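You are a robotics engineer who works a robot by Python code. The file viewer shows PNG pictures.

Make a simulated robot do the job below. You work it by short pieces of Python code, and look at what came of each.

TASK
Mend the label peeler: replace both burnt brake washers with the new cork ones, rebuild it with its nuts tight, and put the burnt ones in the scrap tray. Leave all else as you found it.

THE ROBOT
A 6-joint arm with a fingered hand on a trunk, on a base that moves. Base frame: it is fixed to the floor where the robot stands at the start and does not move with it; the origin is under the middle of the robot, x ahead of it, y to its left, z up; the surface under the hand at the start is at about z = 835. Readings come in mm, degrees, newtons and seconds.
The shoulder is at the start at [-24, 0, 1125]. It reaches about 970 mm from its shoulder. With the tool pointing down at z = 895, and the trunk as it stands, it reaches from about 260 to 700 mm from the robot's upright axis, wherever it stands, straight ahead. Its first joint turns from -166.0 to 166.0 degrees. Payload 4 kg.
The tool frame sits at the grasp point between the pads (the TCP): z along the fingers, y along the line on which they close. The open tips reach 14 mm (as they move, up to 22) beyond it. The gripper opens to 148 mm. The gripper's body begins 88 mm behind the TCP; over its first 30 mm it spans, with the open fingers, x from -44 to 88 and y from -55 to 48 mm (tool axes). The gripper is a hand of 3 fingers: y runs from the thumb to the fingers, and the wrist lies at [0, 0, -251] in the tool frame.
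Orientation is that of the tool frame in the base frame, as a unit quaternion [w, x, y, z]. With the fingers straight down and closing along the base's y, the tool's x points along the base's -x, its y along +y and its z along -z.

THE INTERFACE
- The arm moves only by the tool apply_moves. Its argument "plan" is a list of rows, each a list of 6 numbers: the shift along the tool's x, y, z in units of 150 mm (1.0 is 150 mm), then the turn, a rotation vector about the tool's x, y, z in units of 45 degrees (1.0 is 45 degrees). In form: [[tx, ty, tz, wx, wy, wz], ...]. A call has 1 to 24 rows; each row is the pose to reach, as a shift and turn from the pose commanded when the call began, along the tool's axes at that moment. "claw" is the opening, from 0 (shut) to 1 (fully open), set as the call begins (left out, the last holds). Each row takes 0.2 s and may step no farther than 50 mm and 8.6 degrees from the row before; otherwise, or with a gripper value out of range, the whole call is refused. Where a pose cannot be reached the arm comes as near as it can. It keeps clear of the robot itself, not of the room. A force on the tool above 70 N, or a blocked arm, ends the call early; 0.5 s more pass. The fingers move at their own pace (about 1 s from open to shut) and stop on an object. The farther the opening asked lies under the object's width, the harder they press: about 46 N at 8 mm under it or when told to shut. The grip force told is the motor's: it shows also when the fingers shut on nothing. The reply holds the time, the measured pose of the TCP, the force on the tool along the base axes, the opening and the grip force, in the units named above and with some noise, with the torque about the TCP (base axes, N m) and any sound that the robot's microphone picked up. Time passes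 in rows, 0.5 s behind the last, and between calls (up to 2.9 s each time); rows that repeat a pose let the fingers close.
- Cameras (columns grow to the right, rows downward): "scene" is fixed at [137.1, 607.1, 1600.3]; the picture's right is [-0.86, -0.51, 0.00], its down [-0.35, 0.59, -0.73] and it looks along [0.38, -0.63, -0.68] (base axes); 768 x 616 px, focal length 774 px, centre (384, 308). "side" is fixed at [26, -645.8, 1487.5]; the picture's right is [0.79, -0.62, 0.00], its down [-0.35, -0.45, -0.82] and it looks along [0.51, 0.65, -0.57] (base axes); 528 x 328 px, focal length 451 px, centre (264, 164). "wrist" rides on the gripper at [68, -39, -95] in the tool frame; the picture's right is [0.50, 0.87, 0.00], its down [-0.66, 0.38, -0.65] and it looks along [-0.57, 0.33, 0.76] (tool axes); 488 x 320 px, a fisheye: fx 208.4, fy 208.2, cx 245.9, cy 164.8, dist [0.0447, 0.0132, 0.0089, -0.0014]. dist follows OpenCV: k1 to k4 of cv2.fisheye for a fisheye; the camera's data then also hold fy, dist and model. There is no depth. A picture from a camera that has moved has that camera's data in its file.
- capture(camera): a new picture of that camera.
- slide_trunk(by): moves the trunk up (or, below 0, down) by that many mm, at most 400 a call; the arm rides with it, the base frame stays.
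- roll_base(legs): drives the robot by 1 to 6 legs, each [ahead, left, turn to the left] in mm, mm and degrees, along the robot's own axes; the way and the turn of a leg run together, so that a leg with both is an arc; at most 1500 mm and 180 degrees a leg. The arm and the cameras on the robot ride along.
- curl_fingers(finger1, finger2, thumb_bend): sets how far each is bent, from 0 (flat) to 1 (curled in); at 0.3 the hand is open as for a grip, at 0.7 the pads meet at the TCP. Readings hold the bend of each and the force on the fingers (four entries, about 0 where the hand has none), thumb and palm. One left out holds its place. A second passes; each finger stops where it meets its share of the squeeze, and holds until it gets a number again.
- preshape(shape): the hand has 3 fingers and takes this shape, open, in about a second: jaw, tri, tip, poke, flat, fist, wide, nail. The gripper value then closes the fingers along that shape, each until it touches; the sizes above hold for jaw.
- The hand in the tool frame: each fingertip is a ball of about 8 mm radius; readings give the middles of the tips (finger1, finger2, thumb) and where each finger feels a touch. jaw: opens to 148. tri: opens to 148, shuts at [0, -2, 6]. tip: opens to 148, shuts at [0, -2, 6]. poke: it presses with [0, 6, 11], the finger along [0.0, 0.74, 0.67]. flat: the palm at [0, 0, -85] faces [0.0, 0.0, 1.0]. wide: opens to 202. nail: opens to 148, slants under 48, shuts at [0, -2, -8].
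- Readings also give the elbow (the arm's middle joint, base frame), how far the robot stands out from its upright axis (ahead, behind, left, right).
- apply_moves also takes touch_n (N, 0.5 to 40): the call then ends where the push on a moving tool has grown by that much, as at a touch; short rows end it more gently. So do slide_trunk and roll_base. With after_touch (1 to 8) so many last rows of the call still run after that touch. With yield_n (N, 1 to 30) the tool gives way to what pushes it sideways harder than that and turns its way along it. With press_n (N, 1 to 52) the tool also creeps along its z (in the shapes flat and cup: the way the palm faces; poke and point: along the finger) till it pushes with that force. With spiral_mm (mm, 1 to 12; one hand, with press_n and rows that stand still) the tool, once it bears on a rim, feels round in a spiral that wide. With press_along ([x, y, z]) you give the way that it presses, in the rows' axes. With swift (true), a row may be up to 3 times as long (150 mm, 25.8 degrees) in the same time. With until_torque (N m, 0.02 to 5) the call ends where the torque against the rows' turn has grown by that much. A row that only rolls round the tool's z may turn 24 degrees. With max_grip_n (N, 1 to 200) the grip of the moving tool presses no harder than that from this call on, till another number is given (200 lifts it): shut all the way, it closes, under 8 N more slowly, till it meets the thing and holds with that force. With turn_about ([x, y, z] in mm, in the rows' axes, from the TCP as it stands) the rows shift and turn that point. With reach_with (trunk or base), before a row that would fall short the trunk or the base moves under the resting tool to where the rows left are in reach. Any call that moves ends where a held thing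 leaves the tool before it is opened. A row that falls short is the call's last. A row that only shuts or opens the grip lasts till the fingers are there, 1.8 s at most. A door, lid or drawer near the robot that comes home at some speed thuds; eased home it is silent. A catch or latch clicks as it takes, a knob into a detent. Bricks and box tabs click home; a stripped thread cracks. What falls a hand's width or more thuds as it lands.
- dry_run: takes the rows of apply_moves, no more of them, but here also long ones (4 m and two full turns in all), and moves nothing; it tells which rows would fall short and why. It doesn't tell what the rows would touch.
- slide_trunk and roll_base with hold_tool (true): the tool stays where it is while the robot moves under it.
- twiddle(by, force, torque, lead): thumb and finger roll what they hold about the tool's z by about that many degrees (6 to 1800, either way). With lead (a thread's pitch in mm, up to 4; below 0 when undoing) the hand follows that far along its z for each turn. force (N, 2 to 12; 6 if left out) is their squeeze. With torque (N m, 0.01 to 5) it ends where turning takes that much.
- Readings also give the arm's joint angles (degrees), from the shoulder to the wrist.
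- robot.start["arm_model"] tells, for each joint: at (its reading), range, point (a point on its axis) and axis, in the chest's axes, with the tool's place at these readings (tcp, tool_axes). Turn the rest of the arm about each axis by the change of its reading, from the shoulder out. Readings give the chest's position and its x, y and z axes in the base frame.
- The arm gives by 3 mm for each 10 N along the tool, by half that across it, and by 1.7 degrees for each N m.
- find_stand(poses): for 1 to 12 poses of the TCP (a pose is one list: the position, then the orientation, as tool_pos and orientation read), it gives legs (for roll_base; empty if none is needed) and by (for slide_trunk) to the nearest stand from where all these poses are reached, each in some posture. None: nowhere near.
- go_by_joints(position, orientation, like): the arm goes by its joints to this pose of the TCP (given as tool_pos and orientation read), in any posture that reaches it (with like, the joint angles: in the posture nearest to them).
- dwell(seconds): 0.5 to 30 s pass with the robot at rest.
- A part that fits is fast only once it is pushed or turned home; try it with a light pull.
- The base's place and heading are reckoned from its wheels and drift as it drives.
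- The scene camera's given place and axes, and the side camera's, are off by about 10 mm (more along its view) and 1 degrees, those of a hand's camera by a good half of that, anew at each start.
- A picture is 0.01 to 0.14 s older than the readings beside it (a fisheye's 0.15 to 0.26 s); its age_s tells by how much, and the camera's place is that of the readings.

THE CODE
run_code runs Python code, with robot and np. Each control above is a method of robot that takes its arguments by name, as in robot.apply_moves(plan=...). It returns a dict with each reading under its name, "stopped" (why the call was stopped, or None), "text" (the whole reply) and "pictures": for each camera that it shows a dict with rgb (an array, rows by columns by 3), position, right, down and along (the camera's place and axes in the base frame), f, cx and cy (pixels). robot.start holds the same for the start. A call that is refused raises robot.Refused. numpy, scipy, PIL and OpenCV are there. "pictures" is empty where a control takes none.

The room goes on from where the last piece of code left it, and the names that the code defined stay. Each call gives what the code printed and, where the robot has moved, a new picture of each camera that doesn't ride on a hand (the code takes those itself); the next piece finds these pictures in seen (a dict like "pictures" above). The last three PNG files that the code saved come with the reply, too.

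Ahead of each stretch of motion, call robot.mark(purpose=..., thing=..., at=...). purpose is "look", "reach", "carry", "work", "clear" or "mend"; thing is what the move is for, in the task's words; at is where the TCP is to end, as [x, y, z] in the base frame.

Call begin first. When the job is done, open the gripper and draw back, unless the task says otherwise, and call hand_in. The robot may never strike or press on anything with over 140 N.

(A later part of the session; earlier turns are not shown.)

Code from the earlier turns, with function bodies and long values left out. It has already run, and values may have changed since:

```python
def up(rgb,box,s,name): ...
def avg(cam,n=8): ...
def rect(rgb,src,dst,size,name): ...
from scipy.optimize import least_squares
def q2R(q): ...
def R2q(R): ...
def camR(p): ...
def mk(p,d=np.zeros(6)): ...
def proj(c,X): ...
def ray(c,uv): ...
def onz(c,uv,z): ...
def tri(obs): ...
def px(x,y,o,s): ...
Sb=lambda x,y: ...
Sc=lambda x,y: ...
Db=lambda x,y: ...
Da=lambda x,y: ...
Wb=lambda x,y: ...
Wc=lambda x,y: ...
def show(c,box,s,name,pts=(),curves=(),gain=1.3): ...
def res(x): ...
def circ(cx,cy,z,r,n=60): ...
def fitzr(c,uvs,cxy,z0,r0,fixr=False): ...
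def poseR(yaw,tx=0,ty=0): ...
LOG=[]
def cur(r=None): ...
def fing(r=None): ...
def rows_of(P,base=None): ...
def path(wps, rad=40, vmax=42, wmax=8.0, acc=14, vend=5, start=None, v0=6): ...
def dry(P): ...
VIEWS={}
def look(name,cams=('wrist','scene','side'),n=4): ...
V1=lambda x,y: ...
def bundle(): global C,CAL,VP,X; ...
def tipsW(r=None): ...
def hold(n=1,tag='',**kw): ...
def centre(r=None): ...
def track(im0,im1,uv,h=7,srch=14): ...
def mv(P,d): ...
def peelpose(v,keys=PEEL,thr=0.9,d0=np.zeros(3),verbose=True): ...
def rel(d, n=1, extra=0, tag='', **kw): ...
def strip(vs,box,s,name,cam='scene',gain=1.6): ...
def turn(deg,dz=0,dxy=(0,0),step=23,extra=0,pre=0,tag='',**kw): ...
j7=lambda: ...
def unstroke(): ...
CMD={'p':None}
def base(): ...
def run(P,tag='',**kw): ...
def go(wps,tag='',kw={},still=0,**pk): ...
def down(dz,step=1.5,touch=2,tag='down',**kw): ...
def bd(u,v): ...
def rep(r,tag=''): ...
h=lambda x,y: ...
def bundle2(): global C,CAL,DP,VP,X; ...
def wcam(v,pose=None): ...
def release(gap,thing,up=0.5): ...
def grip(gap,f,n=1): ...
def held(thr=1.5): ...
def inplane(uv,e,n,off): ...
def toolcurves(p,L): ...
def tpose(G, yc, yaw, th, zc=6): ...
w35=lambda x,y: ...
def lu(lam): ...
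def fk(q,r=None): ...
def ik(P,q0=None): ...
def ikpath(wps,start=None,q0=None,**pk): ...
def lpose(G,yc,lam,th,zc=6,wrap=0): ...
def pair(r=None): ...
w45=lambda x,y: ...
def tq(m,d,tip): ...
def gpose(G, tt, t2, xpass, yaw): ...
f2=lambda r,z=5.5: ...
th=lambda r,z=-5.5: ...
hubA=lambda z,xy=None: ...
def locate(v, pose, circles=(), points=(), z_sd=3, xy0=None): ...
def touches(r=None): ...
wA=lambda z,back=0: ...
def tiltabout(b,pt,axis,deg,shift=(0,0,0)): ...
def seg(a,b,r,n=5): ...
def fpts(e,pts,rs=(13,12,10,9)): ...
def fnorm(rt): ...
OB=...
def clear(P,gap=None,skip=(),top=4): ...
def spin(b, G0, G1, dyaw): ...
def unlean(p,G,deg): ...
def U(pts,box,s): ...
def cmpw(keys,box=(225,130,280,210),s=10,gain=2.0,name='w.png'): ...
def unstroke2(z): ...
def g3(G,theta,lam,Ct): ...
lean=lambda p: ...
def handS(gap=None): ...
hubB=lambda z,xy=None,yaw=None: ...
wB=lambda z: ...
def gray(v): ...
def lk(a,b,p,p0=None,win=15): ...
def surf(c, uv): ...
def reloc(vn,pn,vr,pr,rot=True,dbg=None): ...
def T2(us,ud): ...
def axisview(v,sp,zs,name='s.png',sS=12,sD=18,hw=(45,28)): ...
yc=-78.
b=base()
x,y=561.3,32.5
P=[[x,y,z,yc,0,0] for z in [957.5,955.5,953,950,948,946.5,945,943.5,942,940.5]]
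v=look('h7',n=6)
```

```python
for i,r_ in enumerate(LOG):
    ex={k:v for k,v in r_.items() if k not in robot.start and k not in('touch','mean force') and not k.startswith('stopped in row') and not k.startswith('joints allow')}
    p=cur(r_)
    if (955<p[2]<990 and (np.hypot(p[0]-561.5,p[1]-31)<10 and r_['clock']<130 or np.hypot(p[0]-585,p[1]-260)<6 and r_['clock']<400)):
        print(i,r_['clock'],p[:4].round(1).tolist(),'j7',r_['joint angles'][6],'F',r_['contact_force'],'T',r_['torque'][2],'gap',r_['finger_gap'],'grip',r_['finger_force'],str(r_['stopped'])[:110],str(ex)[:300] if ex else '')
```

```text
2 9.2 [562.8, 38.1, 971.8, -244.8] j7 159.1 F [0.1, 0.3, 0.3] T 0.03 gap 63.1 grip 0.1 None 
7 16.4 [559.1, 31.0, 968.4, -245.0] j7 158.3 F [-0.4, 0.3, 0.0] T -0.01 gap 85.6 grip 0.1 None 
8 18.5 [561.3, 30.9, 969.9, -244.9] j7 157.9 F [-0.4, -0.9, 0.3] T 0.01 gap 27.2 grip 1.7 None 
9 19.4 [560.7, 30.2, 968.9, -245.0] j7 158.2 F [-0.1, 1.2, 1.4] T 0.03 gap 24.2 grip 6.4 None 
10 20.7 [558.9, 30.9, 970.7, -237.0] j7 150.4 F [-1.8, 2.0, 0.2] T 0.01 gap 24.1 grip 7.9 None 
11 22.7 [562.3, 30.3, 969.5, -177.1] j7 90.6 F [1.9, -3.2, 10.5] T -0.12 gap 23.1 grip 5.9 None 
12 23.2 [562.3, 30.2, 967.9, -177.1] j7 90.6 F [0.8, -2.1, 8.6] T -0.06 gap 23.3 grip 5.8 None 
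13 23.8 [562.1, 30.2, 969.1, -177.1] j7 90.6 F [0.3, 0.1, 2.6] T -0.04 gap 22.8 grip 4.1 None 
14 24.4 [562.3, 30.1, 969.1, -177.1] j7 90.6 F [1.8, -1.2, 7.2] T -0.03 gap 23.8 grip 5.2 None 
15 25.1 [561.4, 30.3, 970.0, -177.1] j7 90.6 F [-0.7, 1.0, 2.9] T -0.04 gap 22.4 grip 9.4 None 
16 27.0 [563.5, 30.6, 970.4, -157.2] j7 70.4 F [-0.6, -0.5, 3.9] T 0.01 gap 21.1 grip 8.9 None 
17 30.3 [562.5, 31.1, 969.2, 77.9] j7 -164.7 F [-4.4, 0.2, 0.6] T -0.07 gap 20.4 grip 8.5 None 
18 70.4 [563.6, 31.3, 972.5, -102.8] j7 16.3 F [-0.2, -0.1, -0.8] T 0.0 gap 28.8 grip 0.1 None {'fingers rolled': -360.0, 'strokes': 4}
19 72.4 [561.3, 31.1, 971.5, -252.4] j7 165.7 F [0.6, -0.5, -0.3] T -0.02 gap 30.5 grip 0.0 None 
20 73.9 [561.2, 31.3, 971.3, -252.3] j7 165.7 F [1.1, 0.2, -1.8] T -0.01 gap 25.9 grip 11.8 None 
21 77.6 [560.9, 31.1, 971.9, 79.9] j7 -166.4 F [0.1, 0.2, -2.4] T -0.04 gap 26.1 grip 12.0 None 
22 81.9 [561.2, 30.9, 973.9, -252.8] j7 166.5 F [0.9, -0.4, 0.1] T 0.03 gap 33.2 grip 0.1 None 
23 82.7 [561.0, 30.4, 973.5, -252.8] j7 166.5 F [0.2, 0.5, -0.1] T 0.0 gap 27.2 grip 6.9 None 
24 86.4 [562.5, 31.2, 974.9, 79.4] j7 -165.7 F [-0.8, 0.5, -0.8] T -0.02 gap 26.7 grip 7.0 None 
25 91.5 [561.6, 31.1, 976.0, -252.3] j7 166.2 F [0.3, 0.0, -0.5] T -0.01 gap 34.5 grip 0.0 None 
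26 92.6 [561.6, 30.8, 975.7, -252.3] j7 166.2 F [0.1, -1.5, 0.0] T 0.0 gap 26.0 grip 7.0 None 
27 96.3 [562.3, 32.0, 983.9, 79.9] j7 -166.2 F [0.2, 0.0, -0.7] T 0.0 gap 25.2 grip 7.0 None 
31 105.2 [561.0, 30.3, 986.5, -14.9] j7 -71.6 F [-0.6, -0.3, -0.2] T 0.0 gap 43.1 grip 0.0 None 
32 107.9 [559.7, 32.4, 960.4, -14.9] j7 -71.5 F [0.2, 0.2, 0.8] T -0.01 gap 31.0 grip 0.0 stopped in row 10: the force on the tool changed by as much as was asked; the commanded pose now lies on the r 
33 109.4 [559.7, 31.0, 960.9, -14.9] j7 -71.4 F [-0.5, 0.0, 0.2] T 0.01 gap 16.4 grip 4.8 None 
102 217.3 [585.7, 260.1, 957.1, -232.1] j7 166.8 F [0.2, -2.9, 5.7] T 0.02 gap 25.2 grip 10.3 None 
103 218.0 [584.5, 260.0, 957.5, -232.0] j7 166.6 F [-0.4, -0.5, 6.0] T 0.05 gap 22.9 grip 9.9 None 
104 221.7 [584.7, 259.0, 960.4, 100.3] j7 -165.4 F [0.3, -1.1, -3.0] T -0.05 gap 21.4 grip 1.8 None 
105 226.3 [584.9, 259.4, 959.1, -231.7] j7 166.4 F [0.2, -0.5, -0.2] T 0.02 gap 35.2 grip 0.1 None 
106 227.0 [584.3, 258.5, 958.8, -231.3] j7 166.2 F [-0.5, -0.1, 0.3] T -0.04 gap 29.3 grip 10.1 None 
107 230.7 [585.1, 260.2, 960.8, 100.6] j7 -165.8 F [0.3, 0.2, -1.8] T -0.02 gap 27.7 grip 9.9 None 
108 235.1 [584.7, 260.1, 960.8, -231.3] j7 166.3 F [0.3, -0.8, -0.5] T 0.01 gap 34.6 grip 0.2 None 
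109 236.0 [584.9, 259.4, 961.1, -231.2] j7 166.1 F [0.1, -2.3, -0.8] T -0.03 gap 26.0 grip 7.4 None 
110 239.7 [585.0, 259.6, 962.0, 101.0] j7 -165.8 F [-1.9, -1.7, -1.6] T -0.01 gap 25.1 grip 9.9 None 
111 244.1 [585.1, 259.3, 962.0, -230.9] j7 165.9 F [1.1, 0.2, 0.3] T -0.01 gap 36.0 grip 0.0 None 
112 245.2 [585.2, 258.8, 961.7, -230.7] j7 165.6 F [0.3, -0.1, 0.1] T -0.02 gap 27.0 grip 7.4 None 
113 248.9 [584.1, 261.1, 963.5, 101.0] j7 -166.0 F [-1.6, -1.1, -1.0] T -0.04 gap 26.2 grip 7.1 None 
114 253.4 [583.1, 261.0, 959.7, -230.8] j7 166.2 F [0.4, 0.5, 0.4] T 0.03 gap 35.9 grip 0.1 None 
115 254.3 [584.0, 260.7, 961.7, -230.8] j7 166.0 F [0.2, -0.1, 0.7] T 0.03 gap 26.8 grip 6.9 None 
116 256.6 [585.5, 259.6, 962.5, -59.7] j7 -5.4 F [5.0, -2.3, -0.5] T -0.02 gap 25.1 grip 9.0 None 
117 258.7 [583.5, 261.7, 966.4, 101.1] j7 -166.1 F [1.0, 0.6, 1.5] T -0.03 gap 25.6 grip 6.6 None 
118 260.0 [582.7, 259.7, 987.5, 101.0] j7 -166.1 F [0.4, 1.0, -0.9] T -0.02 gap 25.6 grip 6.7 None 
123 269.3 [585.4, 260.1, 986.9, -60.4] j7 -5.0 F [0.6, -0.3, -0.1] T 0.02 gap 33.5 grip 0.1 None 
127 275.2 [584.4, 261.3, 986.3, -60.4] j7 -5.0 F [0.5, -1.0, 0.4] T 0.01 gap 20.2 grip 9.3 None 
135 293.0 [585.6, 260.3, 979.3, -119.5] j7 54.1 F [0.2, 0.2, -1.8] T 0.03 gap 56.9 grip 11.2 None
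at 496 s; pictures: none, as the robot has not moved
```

```python
for k in ('FA1','FA1h','coreA'): OB.pop(k)
OB['reelA']=(561.8,31,50,946); OB['hubA']=(561.8,31,12,960)
NA=np.array([527.8,-83.6]); yn=0.
print(clear([np.r_[NA,843,yn,0,0]],gap='30',skip=('nutA',)))
CMD['p']=np.array([561.3,32.5,944.6,yc+0.3,0,0])
release(42,'upper flange of the backing reel',up=1.0)
b=base()
W=[[b[0],b[1],1003,yc+15],[NA[0],NA[1],1003,yn-22],[NA[0],NA[1],872,yn]]
P=path(W,start=b,rad=[15,45,0]); print(len(P),clear(P[3:],gap='30',skip=('nutA',)))
robot.mark(purpose='reach',thing='nut of the backing reel',at=[NA[0],NA[1],843])
r=run(list(P)+[P[-1]],'to nut A'); fing()
v=look('h8'); c=wcam(v,CMD['p'])
show(c,(190,80,310,200),8,'w.png',curves=[circ(NA[0],NA[1],857,16),circ(NA[0],NA[1],857,4.2,20),circ(NA[0],NA[1],841.5,16,40)],gain=1.5)
```

```text
[('plr9', (21.1, 23)), ('plr8', (21.6, 24)), ('reelA', (22.5, 55)), ('plr10', (26.9, 23))]
open t 497.0 pose [561.5, 30.6, 944.8, -77.8, -0.1, 0.1] F [-0.7, -0.8, 1.7] T [0.0, 0.02, -0.04] gap 25.3 grip 0.0 stop None 
14 [('reelA', (22.8, 19)), ('spA', (25.6, 14)), ('plr9', (36.7, 24)), ('plr8', (36.8, 24))]
to nut A t 500.5 pose [527.5, -82.8, 871.0, -0.1, 0.0, 0.2] F [-0.7, 0.3, 0.1] T [0.03, 0.01, 0.03] gap 41.6 grip 0.1 stop None 
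   bend [0.63, 0.63, 0.52] ff [0.0, 0.1, 0.1, 0.0, 0.0, 0.1] tips [[25.0, 14.6, -7.6], [-25.0, 13.6, -7.5], [-0.4, -29.1, -7.9]] j [8.7, 39.2, 0.0, 91.3, 1.6, 42.1, -99.6]
at 500 s; pictures: scene, side, w.png
```

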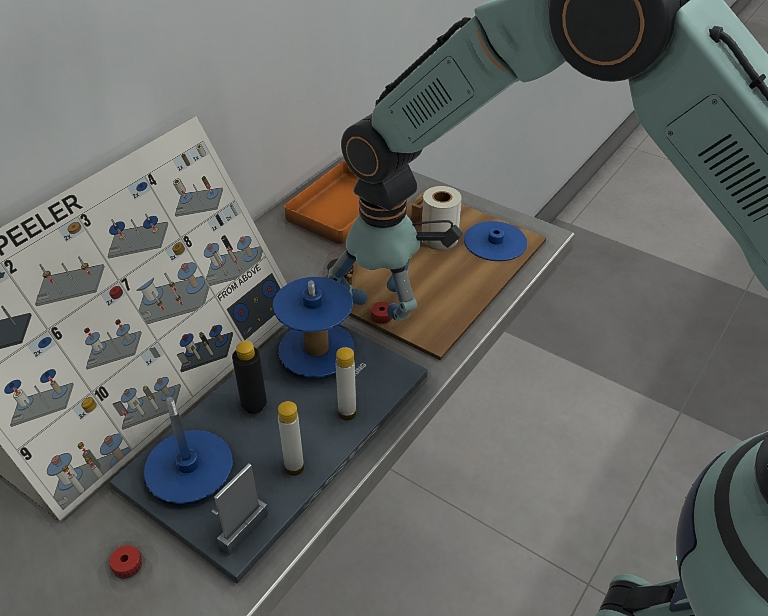

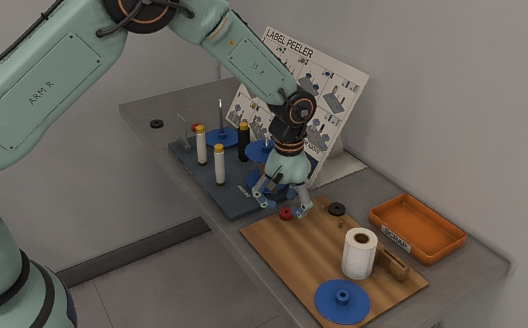

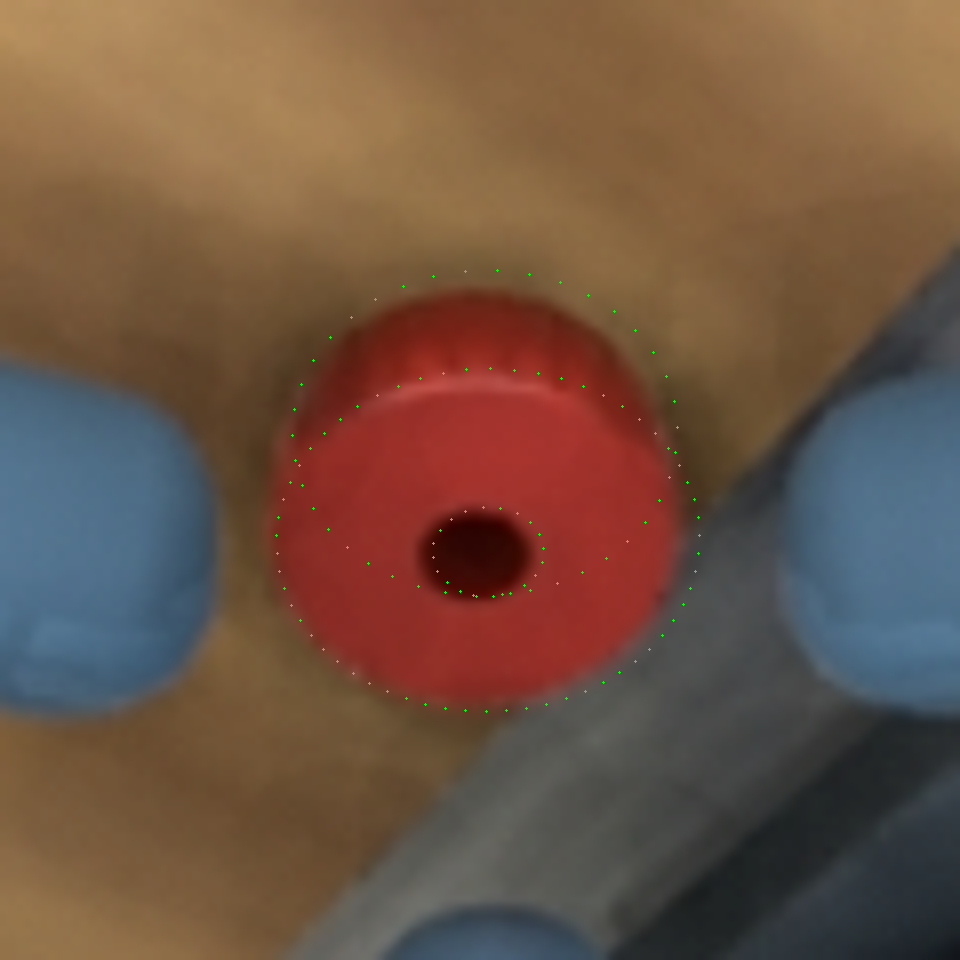

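```python
x,y=528.5,-84.3
P=[[x,y,z,yn,0,0] for z in [867,862,857,852,848,845.5,844,842.5,841]]
r=run(P,'down',touch_n=2.0); touches()
if r['tool_pos'][2]<847:
    r=grip(17,9); touches()
    if held(2.0):
        robot.mark(purpose='carry',thing='nut of the backing reel',at=[561.8,31,963])
        b=base(); y1=77.
        W=[[b[0],b[1],900,yn],[b[0],b[1],1000,yn+28],[561.8,31.3,1000,y1],[561.8,31.3,986,y1]]
        P=path(W,start=b,rad=[20,40,10,0],vmax=34,acc=10); print(clear(P[:-5],gap='22',skip=('nutA',)))
        r=run(list(P)+[P[-1]],'carry'); fing(); touches(); print(centre())
        v=look('h9',n=8); axisview(v,(561.8,31),(940,1010),sS=12,sD=18,hw=(30,20)); cmpw(['h9'],box=(200,100,310,230),s=7,gain=1.6)
```

```text
down t 503.1 pose [527.6, -84.8, 843.2, -0.1, 0.0, 0.1] F [0.1, -0.6, 1.1] T [0.01, -0.01, 0.0] gap 42.0 grip 0.0 stop stopped in row 9: the force on the tool changed by as much as was asked; the commanded pose now lies on the row's line, as far along as the tool got {'stopped in row 9': "the force on the tool changed by as much as was asked; the commanded pose now lies on the row's line, as far along as the tool got"}
    f2 touch world [548.4 -74.7 843. ] rel tip [-4.2 -3.5 -7.7]
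grip t 504.1 pose [527.6, -84.8, 842.9, -0.1, 0.0, 0.1] F [-0.5, 0.0, 0.1] T [-0.01, 0.0, 0.01] gap 29.7 grip 8.9 stop None {'mean force': [0.08, 0.08, 0.75]}
   bend [0.69, 0.69, 0.55] ff [5.2, 5.2, 0.1, 0.0, 3.9, 0.1] tips [[19.5, 9.7, -10.4], [-18.9, 10.4, -10.0], [-0.4, -21.0, -10.0]] j [8.7, 42.5, 0.0, 90.7, 1.6, 39.4, -99.6]
   centre [527.5  -84.34 853.03  21.47]
    f1 touch world [515.  -75.  852.7] rel tip [ 6.9  0.1 -0.6]
    f2 touch world [541.4 -77.7 853.4] rel tip [-5.1 -3.3  0.5]
    th touch world [527.1 -99.7 852.6] rel tip [-0.9  6.1 -0.3]
[('reelA', (23.5, 19)), ('spA', (25.0, 24)), ('plr8', (29.7, 24)), ('plr9', (31.9, 24))]
carry t 507.5 pose [561.2, 30.4, 985.7, 77.1, 0.1, 0.1] F [-0.5, 0.0, -0.1] T [-0.01, 0.01, -0.01] gap 29.4 grip 8.5 stop None 
   bend [0.69, 0.69, 0.55] ff [4.7, 4.9, 0.0, 0.1, 4.3, 0.0] tips [[18.9, 9.7, -9.7], [-18.9, 10.4, -10.0], [0.3, -20.4, -8.6]] j [-3.0, 33.1, 0.0, 80.9, -0.4, 58.5, -163.7]
    f1 touch world [549.9  20.  994.6] rel tip [ 2.4  5.8 -0.8]
    f2 touch world [558.5  46.1 995.2] rel tip [ 3.2 -5.  -0.5]
    th touch world [575.4  25.9 995. ] rel tip [-5.7  0.4  0.7]
[560.58  30.71 995.13  21.09]
box [280, 243, 340, 313] s 12
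box [246, 113, 286, 157] s 18
(720, 840)
at 508 s; pictures: scene, side, s.png, w.png
```

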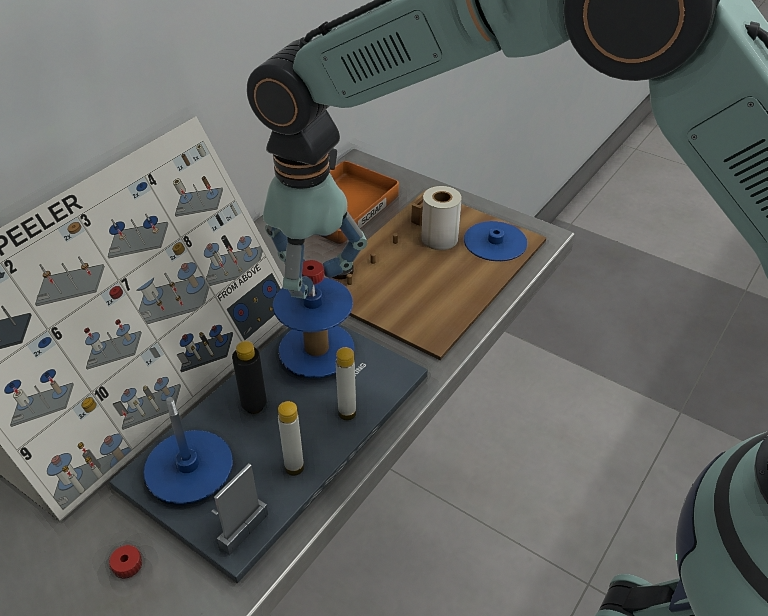

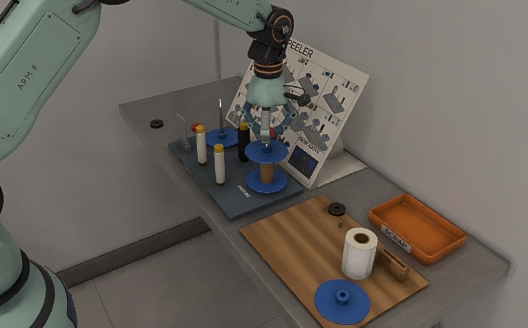

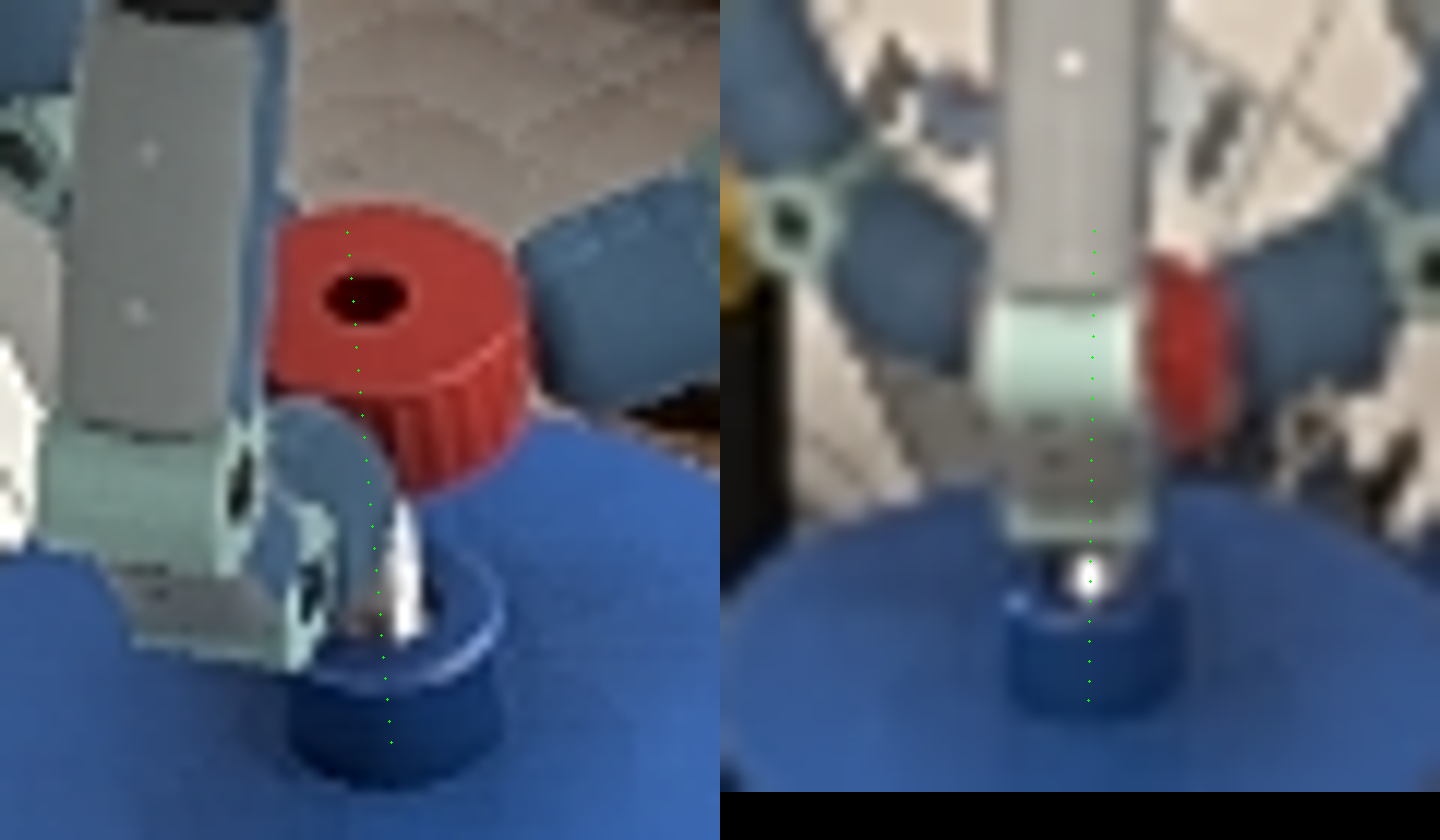

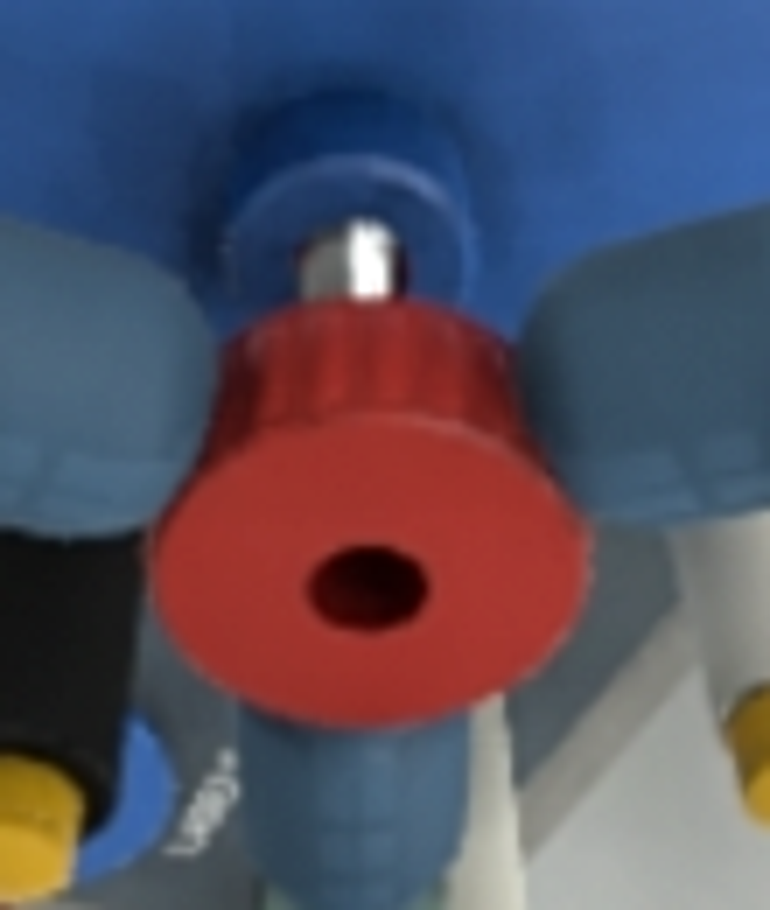

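```python
v=VIEWS['h9']; c=wcam(v,[0,0,0,77,0,0]); box=np.array((200,100,310,230))
def fitc(c,uvs,R,z0,free=False):
    def f(d):
        Uu=proj(c,circ(d[0],d[1],d[2] if free else z0,R if free else d[2],1440)); return [np.linalg.norm(Uu-u,axis=1).min() for u in uvs]
    m=onz(c,np.array(uvs),z0).mean(0)
    s=least_squares(f,[m[0],m[1],z0 if free else R],diff_step=None,method='trf',x_scale=1.0,jac='3-point'); return s.x.round(2),np.abs(s.fun).max().round(2)
nut=U([(150,570),(592,565),(370,728),(375,415),(215,680),(530,675)],box,7)
hub=U([(352,157),(226,260),(478,258),(270,188),(435,185)],box,7)
for z in (14.5,15.5,16.5): print('nut bore',z,onz(c,np.array(U([(368,588)],box,7)),z).round(2),fitc(c,nut,16,z))
for z in (-26,-27,-28,-29): print('hub',z,fitc(c,hub,12,z))
```

```text
nut bore 14.5 [[-0.21 -0.24 14.5 ]] (array([-0.43, -0.41, 15.66]), np.float64(0.3))
nut bore 15.5 [[ 0.12 -1.21 15.5 ]] (array([-0.08, -1.4 , 15.45]), np.float64(0.32))
nut bore 16.5 [[ 0.46 -2.18 16.5 ]] (array([ 0.25, -2.34, 15.23]), np.float64(0.3))
hub -26 (array([ 0.39, -0.39, 11.61]), np.float64(0.3))
hub -27 (array([ 0.19,  0.21, 11.7 ]), np.float64(0.3))
hub -28 (array([-0.01,  0.8 , 11.79]), np.float64(0.3))
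hub -29 (array([-0.24,  1.47, 11.92]), np.float64(0.3))
at 508 s; pictures: none, as the robot has not moved
```

```python
x,y=562.0,32.7
P=[[x,y,z,77,0,0] for z in [984,981,979,977,975,973,971,969,967,965.5,964,962.5,961,959.5]]
r=run(P,'nut on',touch_n=3); fing(); touches()
v=look('h10',n=6); cmpw(['h9','h10'],box=(200,100,310,230),s=6,gain=1.6)
```

```text
nut on t 510.3 pose [562.1, 31.4, 963.9, 76.9, 0.1, 0.1] F [-1.9, -1.4, -0.9] T [0.04, 0.0, 0.01] gap 29.9 grip 8.8 stop stopped in row 12: the force on the tool changed by as much as was asked; the commanded pose now lies on the row's line, as far along as the tool got {'stopped in row 12': "the force on the tool changed by as much as was asked; the commanded pose now lies on the row's line, as far along as the tool got"}
   bend [0.68, 0.69, 0.55] ff [5.7, 4.0, 0.0, 0.0, 3.4, 0.0] tips [[18.9, 9.7, -9.7], [-18.9, 10.4, -10.0], [0.5, -21.2, -9.7]] j [-3.2, 34.8, 0.0, 81.7, -0.4, 56.0, -163.5]
    f1 touch world [551.1  18.9 973.4] rel tip [ 2.7  3.7 -0.2]
    f2 touch world [557.3  46.  974. ] rel tip [ 1.  -6.2  0.1]
    th touch world [577.1  27.1 974.5] rel tip [-5.5  1.   0.9]
at 510 s; pictures: scene, side, w.png
```

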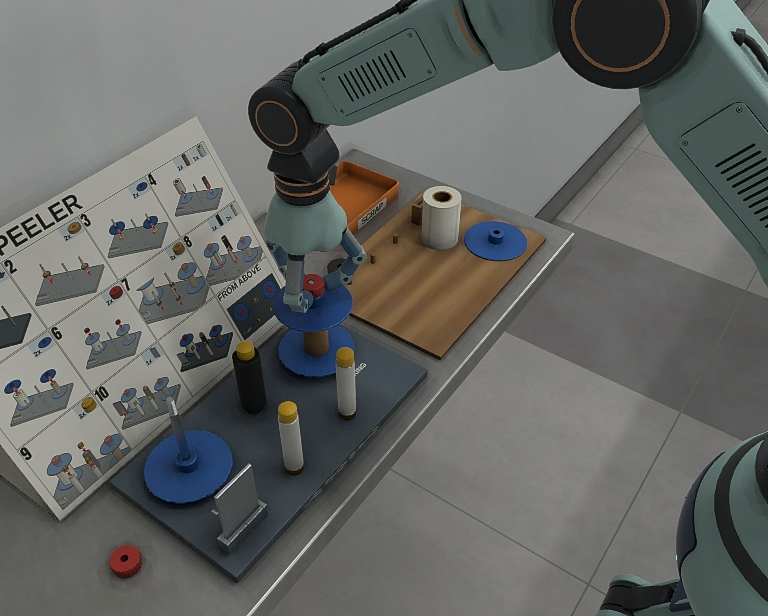

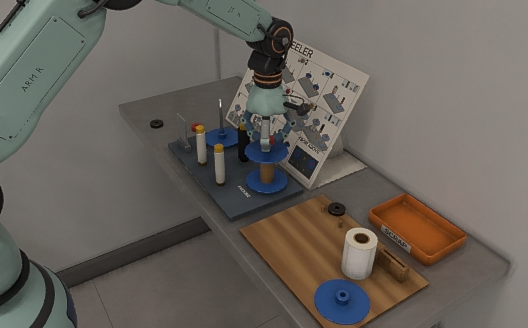

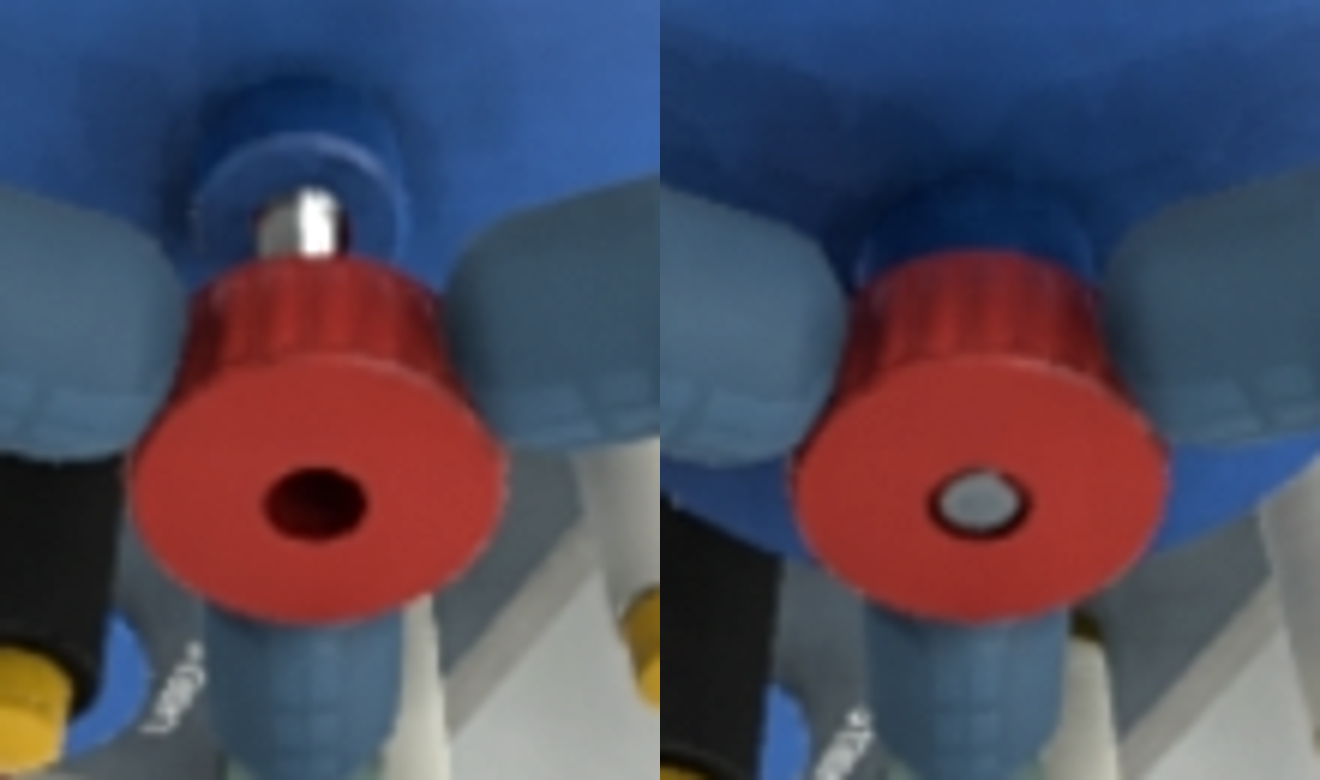

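```python
robot.mark(purpose='work',thing='nut of the backing reel',at=[561.8,31,958])
r=turn(-(166-j7()),dxy=(-0.4,-0.4),press_n=2,until_torque=0.2,tag='screw1'); fing(); CMD['p']=None; print(centre())
v=look('h11',cams=('wrist',),n=4); cmpw(['h10','h11'],box=(215,120,290,215),s=8,gain=1.6)
```

```text
screw1 t 514.0 pose [561.4, 32.0, 963.0, -252.9, 0.3, -0.2] F [1.0, -2.7, 2.6] T [0.01, 0.01, 0.04] gap 29.9 grip 9.4 stop None 
   bend [0.69, 0.69, 0.55] ff [6.5, 4.8, 0.1, 0.0, 4.4, 0.0] tips [[19.2, 9.8, -10.1], [-17.3, 10.1, -9.2], [0.5, -21.2, -9.7]] j [-3.0, 34.7, 0.0, 82.2, 0.0, 55.3, 166.0]
[561.89  31.21 972.67  20.92]
at 514 s; pictures: scene, side, w.png
```

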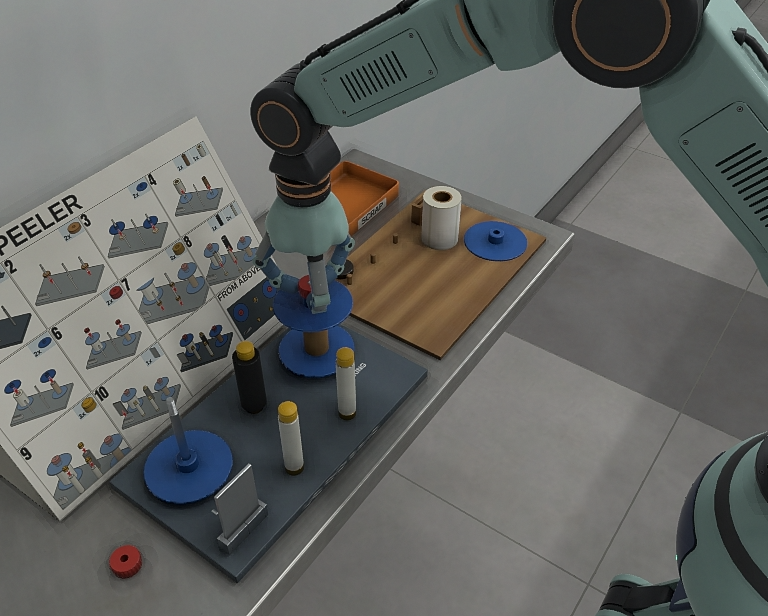

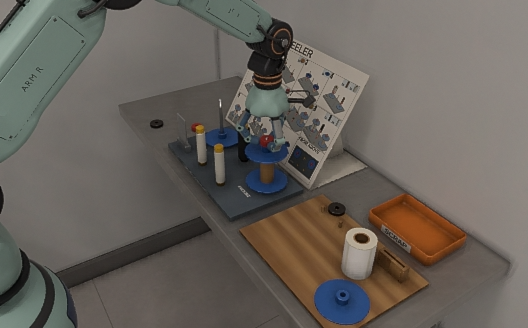

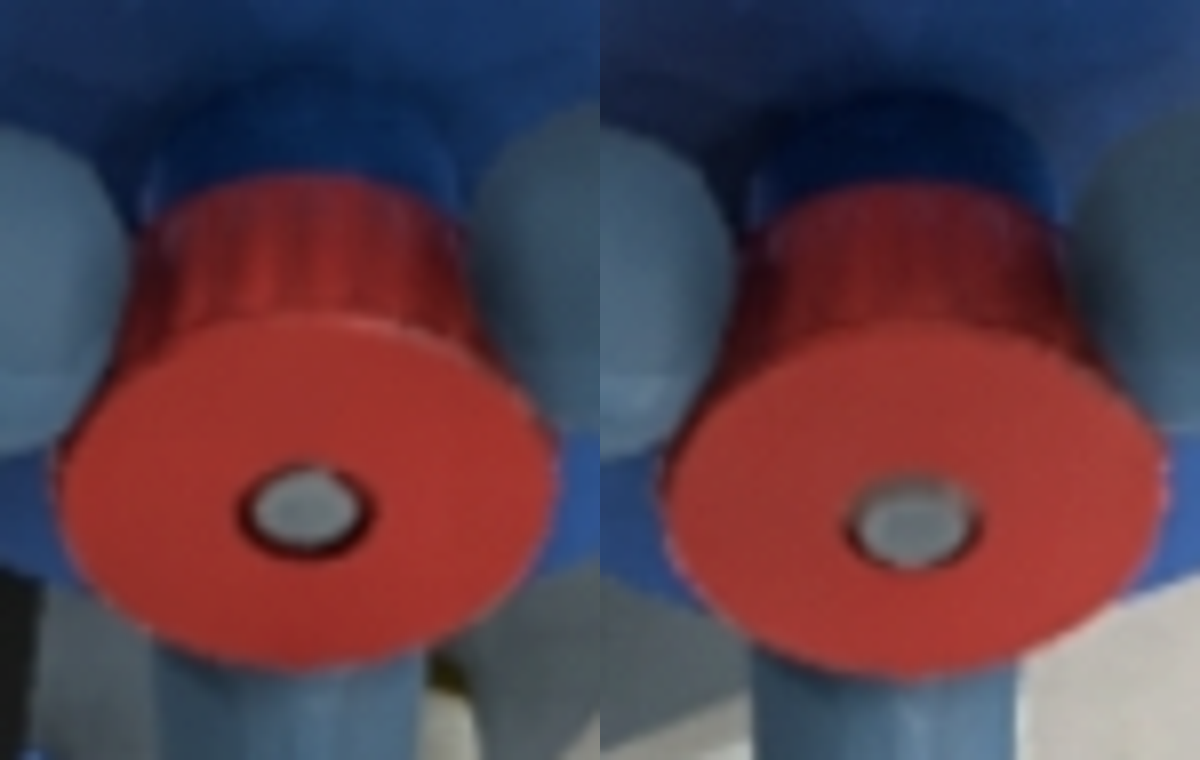

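```python
def stroke(dxy=(0,0),dz=0,f=10,ut=0.15,tag='screw',step=23):
    turn(j7()+166,dz=dz,dxy=dxy,claw=37/148,pre=1,tag='back')
    r=hold(1,claw=15/148,max_grip_n=f,tag='grip'); z0=r['tool_pos'][2]; fing()
    r=turn(-(166-j7()),press_n=1.5,until_torque=ut,tag=tag,step=step); fing(); CMD['p']=None; print('   centre',centre(),'sink',round(z0-r['tool_pos'][2],1))
    return r
r=stroke(dxy=(0.1,-0.6)); look('h12',cams=('wrist',),n=4)
if not r['stopped']:
    F=np.array(r['contact_force'][:2]); r=stroke(dxy=np.clip(F*0.12,-0.5,0.5))
look('h13',cams=('wrist',),n=4); cmpw(['h12','h13','n1'],box=(215,120,290,215),s=7,gain=1.6)
```

```text
back t 518.3 pose [562.3, 33.4, 962.1, 79.7, -0.1, 0.2] F [0.1, 0.6, 0.0] T [-0.04, 0.02, 0.0] gap 36.3 grip 0.0 stop None 
grip t 519.2 pose [561.9, 33.8, 962.1, 79.4, 0.0, 0.2] F [-1.8, 0.9, 0.2] T [0.01, -0.01, 0.0] gap 29.4 grip 9.9 stop None {'mean force': [-0.61, 0.23, 0.1]}
   bend [0.66, 0.68, 0.55] ff [1.9, 2.2, 0.0, 0.0, 0.0, 0.1] tips [[20.8, 10.8, -8.1], [-17.9, 10.2, -7.9], [-0.9, -22.4, -7.3]] j [-3.2, 35.0, 0.0, 81.6, -0.4, 56.0, -166.1]
screw t 523.0 pose [561.6, 31.5, 959.7, -252.8, 0.2, 0.0] F [-1.6, -1.5, -1.2] T [0.0, 0.0, 0.02] gap 28.3 grip 9.6 stop None 
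   bend [0.68, 0.69, 0.56] ff [8.3, 7.5, 0.0, 0.0, 4.9, 0.0] tips [[19.4, 11.4, -9.1], [-16.8, 10.1, -9.0], [0.6, -20.7, -10.2]] j [-3.1, 35.1, 0.0, 82.0, -0.3, 55.4, 166.1]
   centre [561.89  29.81 969.13  20.95] sink 2.4
back t 527.4 pose [563.8, 32.0, 959.6, 79.7, 0.1, 0.2] F [-0.3, 0.4, -0.1] T [0.02, -0.01, 0.04] gap 36.3 grip 0.1 stop None 
grip t 528.5 pose [562.7, 31.0, 958.7, 79.4, 0.1, 0.1] F [-1.4, 0.5, 0.0] T [-0.03, 0.04, 0.04] gap 27.8 grip 7.4 stop None {'mean force': [-0.54, 0.04, 0.19]}
   bend [0.68, 0.68, 0.56] ff [5.7, 5.5, 0.1, 0.1, 3.0, 0.0] tips [[18.7, 10.1, -8.1], [-19.3, 10.6, -7.5], [-0.2, -20.9, -8.7]] j [-3.1, 35.3, 0.0, 81.7, -0.4, 55.6, -166.2]
screw t 532.1 pose [562.3, 31.7, 957.6, -252.8, 0.2, -0.3] F [-1.5, -1.3, 2.7] T [0.02, 0.01, 0.02] gap 26.1 grip 9.7 stop None 
   bend [0.69, 0.69, 0.56] ff [10.2, 9.1, 0.0, 0.0, 6.0, 0.0] tips [[18.3, 10.3, -8.2], [-17.4, 10.8, -8.3], [0.0, -19.7, -9.3]] j [-3.1, 35.2, 0.0, 82.2, -0.2, 54.9, 165.9]
   centre [561.69  31.17 966.2   20.39] sink 1.1
at 532 s; pictures: scene, side, w.png
```

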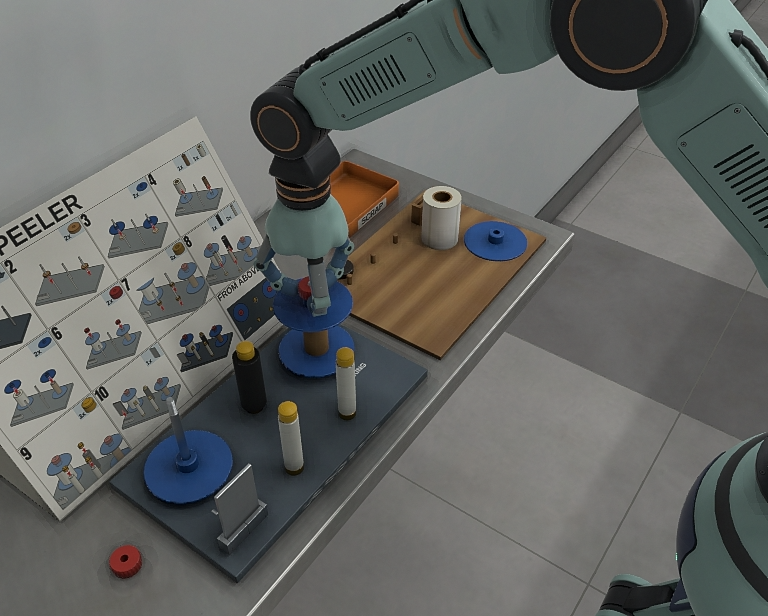

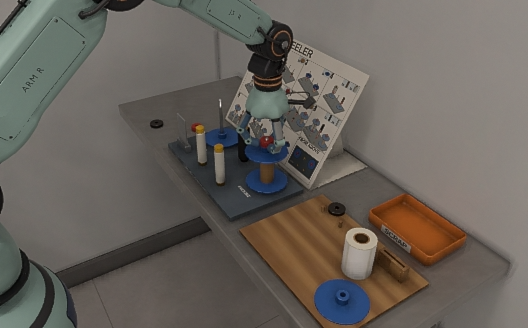

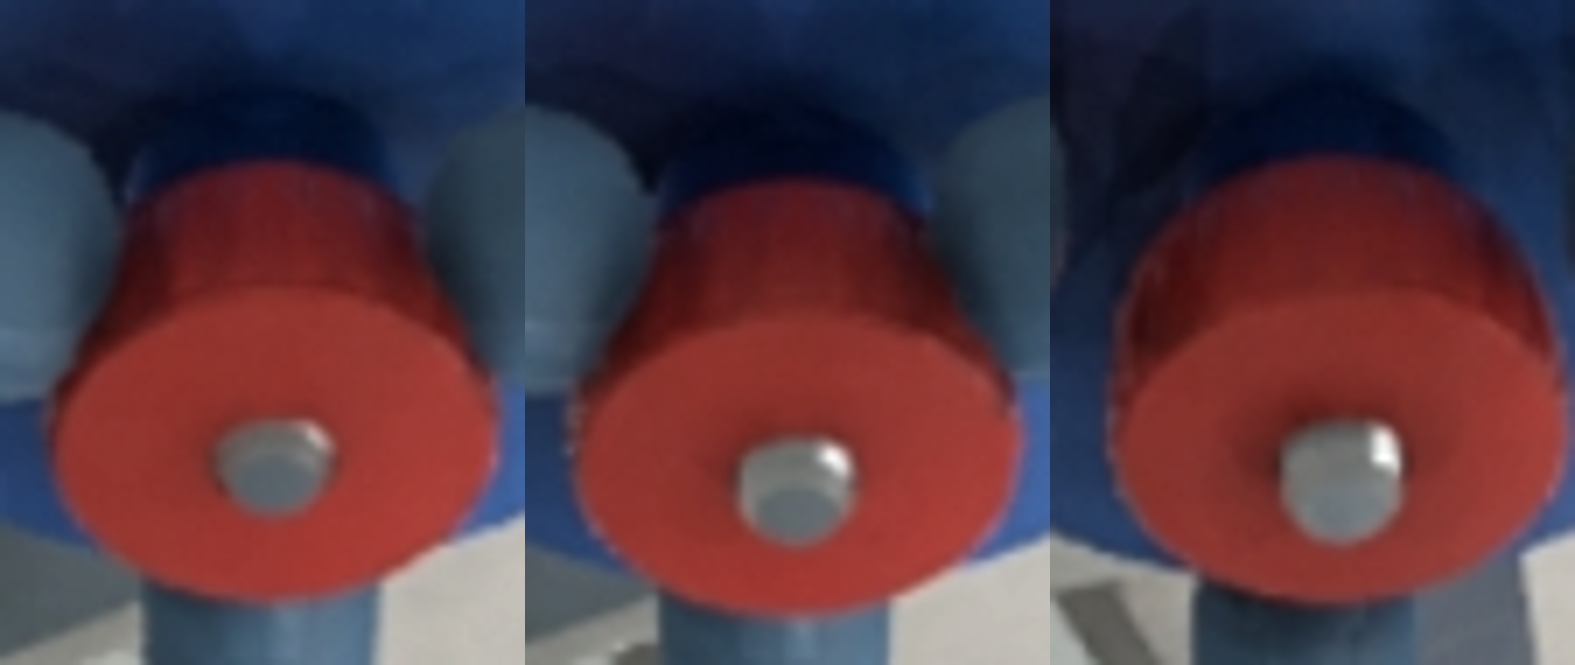

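```python
r=stroke(dxy=(-0.6,-0.2),dz=1.2,ut=0.12)
look('h14',cams=('wrist',),n=4); cmpw(['h13','h14','n1'],box=(215,120,290,215),s=7,gain=1.6)
```

```text
back t 536.6 pose [562.5, 31.8, 957.9, 79.3, 0.3, -0.0] F [0.5, 0.5, -0.7] T [0.02, 0.02, -0.03] gap 36.1 grip 0.1 stop None 
grip t 537.8 pose [561.9, 31.7, 957.4, 79.1, 0.2, 0.1] F [-1.7, -0.1, -0.1] T [0.03, 0.0, 0.02] gap 27.7 grip 10.1 stop None {'mean force': [-0.63, 0.08, 0.09]}
   bend [0.69, 0.69, 0.56] ff [7.6, 7.4, 0.0, 0.1, 5.2, 0.1] tips [[18.4, 10.3, -9.1], [-18.1, 10.1, -9.2], [-0.3, -20.8, -9.4]] j [-3.0, 35.2, 0.0, 82.0, -0.1, 55.2, -166.1]
screw t 541.5 pose [560.8, 30.2, 954.6, -253.3, 0.3, 0.0] F [-1.8, -1.6, 1.8] T [-0.01, -0.03, 0.01] gap 27.4 grip 10.1 stop None 
   bend [0.69, 0.69, 0.56] ff [8.6, 8.9, 0.0, 0.0, 5.7, 0.0] tips [[18.4, 10.3, -9.1], [-18.1, 10.1, -9.2], [-0.1, -20.9, -9.3]] j [-3.0, 35.4, 0.0, 82.1, -0.1, 55.0, 166.2]
   centre [560.86  29.95 963.8   20.91] sink 2.8
at 541 s; pictures: scene, side, w.png
```

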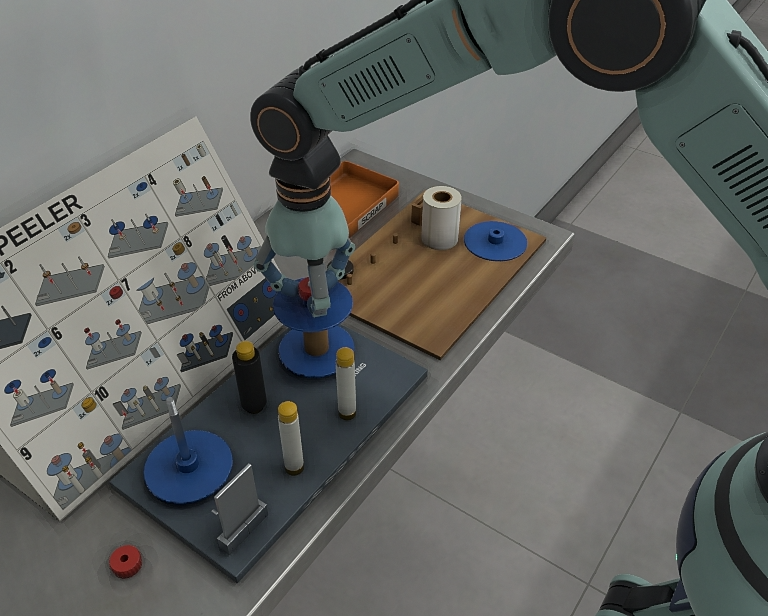

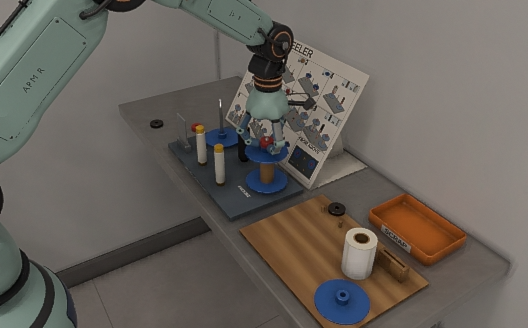

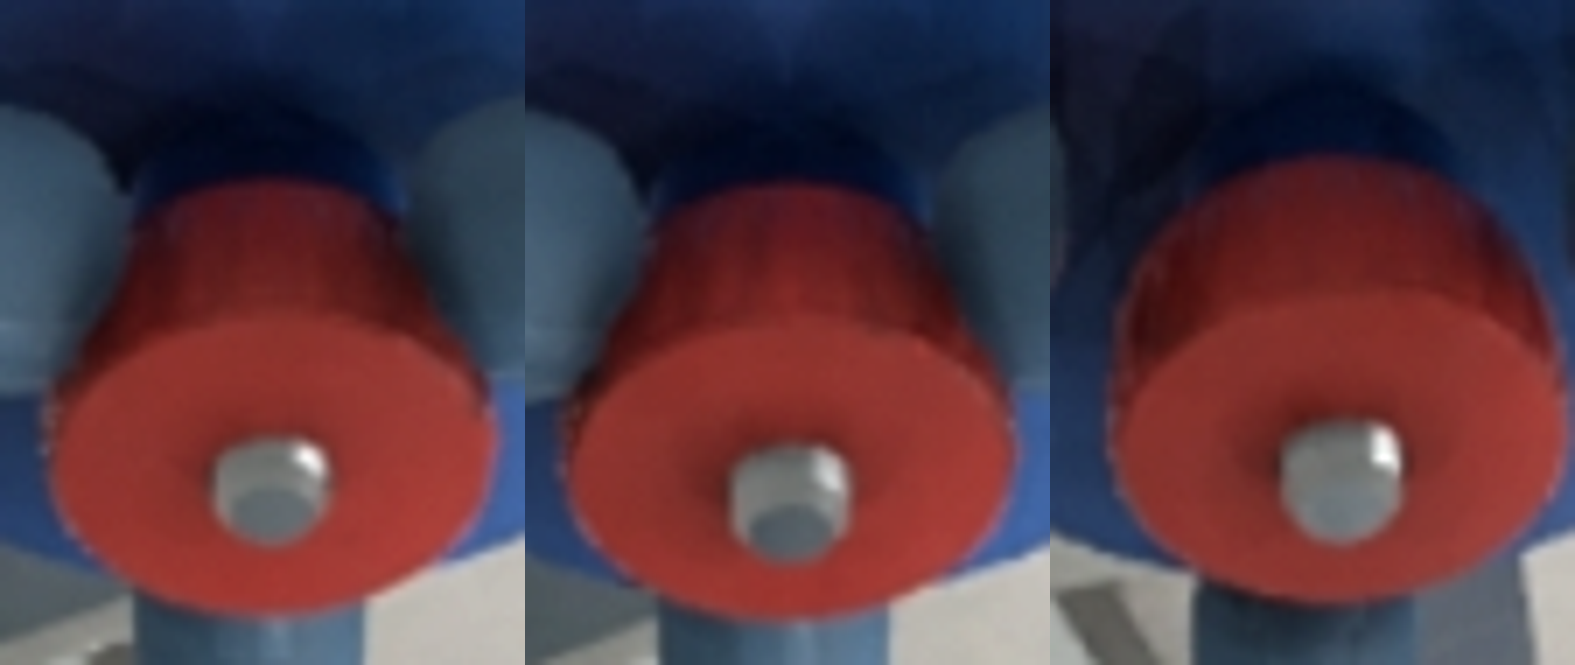

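```python
r=stroke(dxy=(-0.4,-0.2),dz=2.0,ut=0.12,f=14,step=15)
look('h15',cams=('wrist',),n=4); cmpw(['h14','h15','n1'],box=(215,120,290,215),s=7,gain=1.6); print(r['text'])
```

```text
back t 545.9 pose [561.6, 30.7, 957.0, 79.7, 0.1, 0.4] F [-0.6, -0.4, -0.4] T [0.01, 0.01, 0.02] gap 36.2 grip 0.1 stop None 
grip t 546.9 pose [561.2, 30.3, 956.4, 79.4, 0.1, 0.2] F [-2.5, 0.0, 0.0] T [0.01, -0.02, 0.02] gap 27.3 grip 13.9 stop None {'mean force': [-0.75, 0.04, 0.12]}
   bend [0.69, 0.69, 0.56] ff [11.0, 11.0, 0.1, 0.1, 8.1, 0.1] tips [[18.2, 10.4, -9.1], [-18.2, 9.5, -9.1], [0.3, -20.9, -10.0]] j [-3.0, 35.4, 0.0, 81.9, -0.3, 55.4, -166.3]
screw t 550.0 pose [561.7, 30.5, 955.5, -77.4, 0.2, 0.1] F [0.3, 0.7, 0.4] T [-0.02, -0.02, 0.1] gap 27.4 grip 14.1 stop stopped in row 13: the torque grew by the amount asked; the commanded pose is now the measured one {'stopped in row 13': 'the torque grew by the amount asked; the commanded pose is now the measured one'}
   bend [0.7, 0.7, 0.56] ff [11.9, 13.0, 0.1, 0.0, 9.8, 0.0] tips [[17.7, 9.7, -8.8], [-16.8, 10.3, -7.8], [0.3, -20.9, -10.0]] j [-3.0, 35.3, 0.0, 82.1, -0.3, 55.0, -9.4]
   centre [561.04  30.59 964.37  20.27] sink 0.9
clock: 550.0
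tool_pos: [561.7, 30.5, 955.5]
orientation: [-0.002, 0.625, 0.78, 0.001]
contact_force: [0.3, 0.7, 0.4]
torque: [-0.02, -0.02, 0.1]
finger_gap: 27.4
finger_force: 14.1
shape: nail
bend: [0.7, 0.7, 0.56]
finger forces: [11.9, 13.0, 0.1, 0.0, 9.8, 0.0]
fingertips: [[17.7, 9.7, -8.8], [-16.8, 10.3, -7.8], [0.3, -20.9, -10.0]]
touch: [[12.6, 8.6, -9.0], [-13.4, 6.9, -9.4], [0.4, -15.9, -9.8]]
joint angles: [-3.0, 35.3, 0.0, 82.1, -0.3, 55.0, -9.4]
elbow: [256.5, 15.0, 1374.1]
joints allow a turn about the tool's z of: [180.0, -160.0]
trunk travel left (down, up): [-275.0, 42.0]
robot x, y, heading: [3.9, -1.7, -0.2]
stands out: [619.0, 278.0, 356.0, 260.0]
chest position: [-54.2, 0.2, 1129.3]
chest axes: [[0.9912, 0.0001, -0.1322], [-0.0001, 1.0, -0.0001], [0.1322, 0.0001, 0.9912]]
stopped in row 13: the torque grew by the amount asked; the commanded pose is now the measured one
at 550 s; pictures: scene, side, w.png
```

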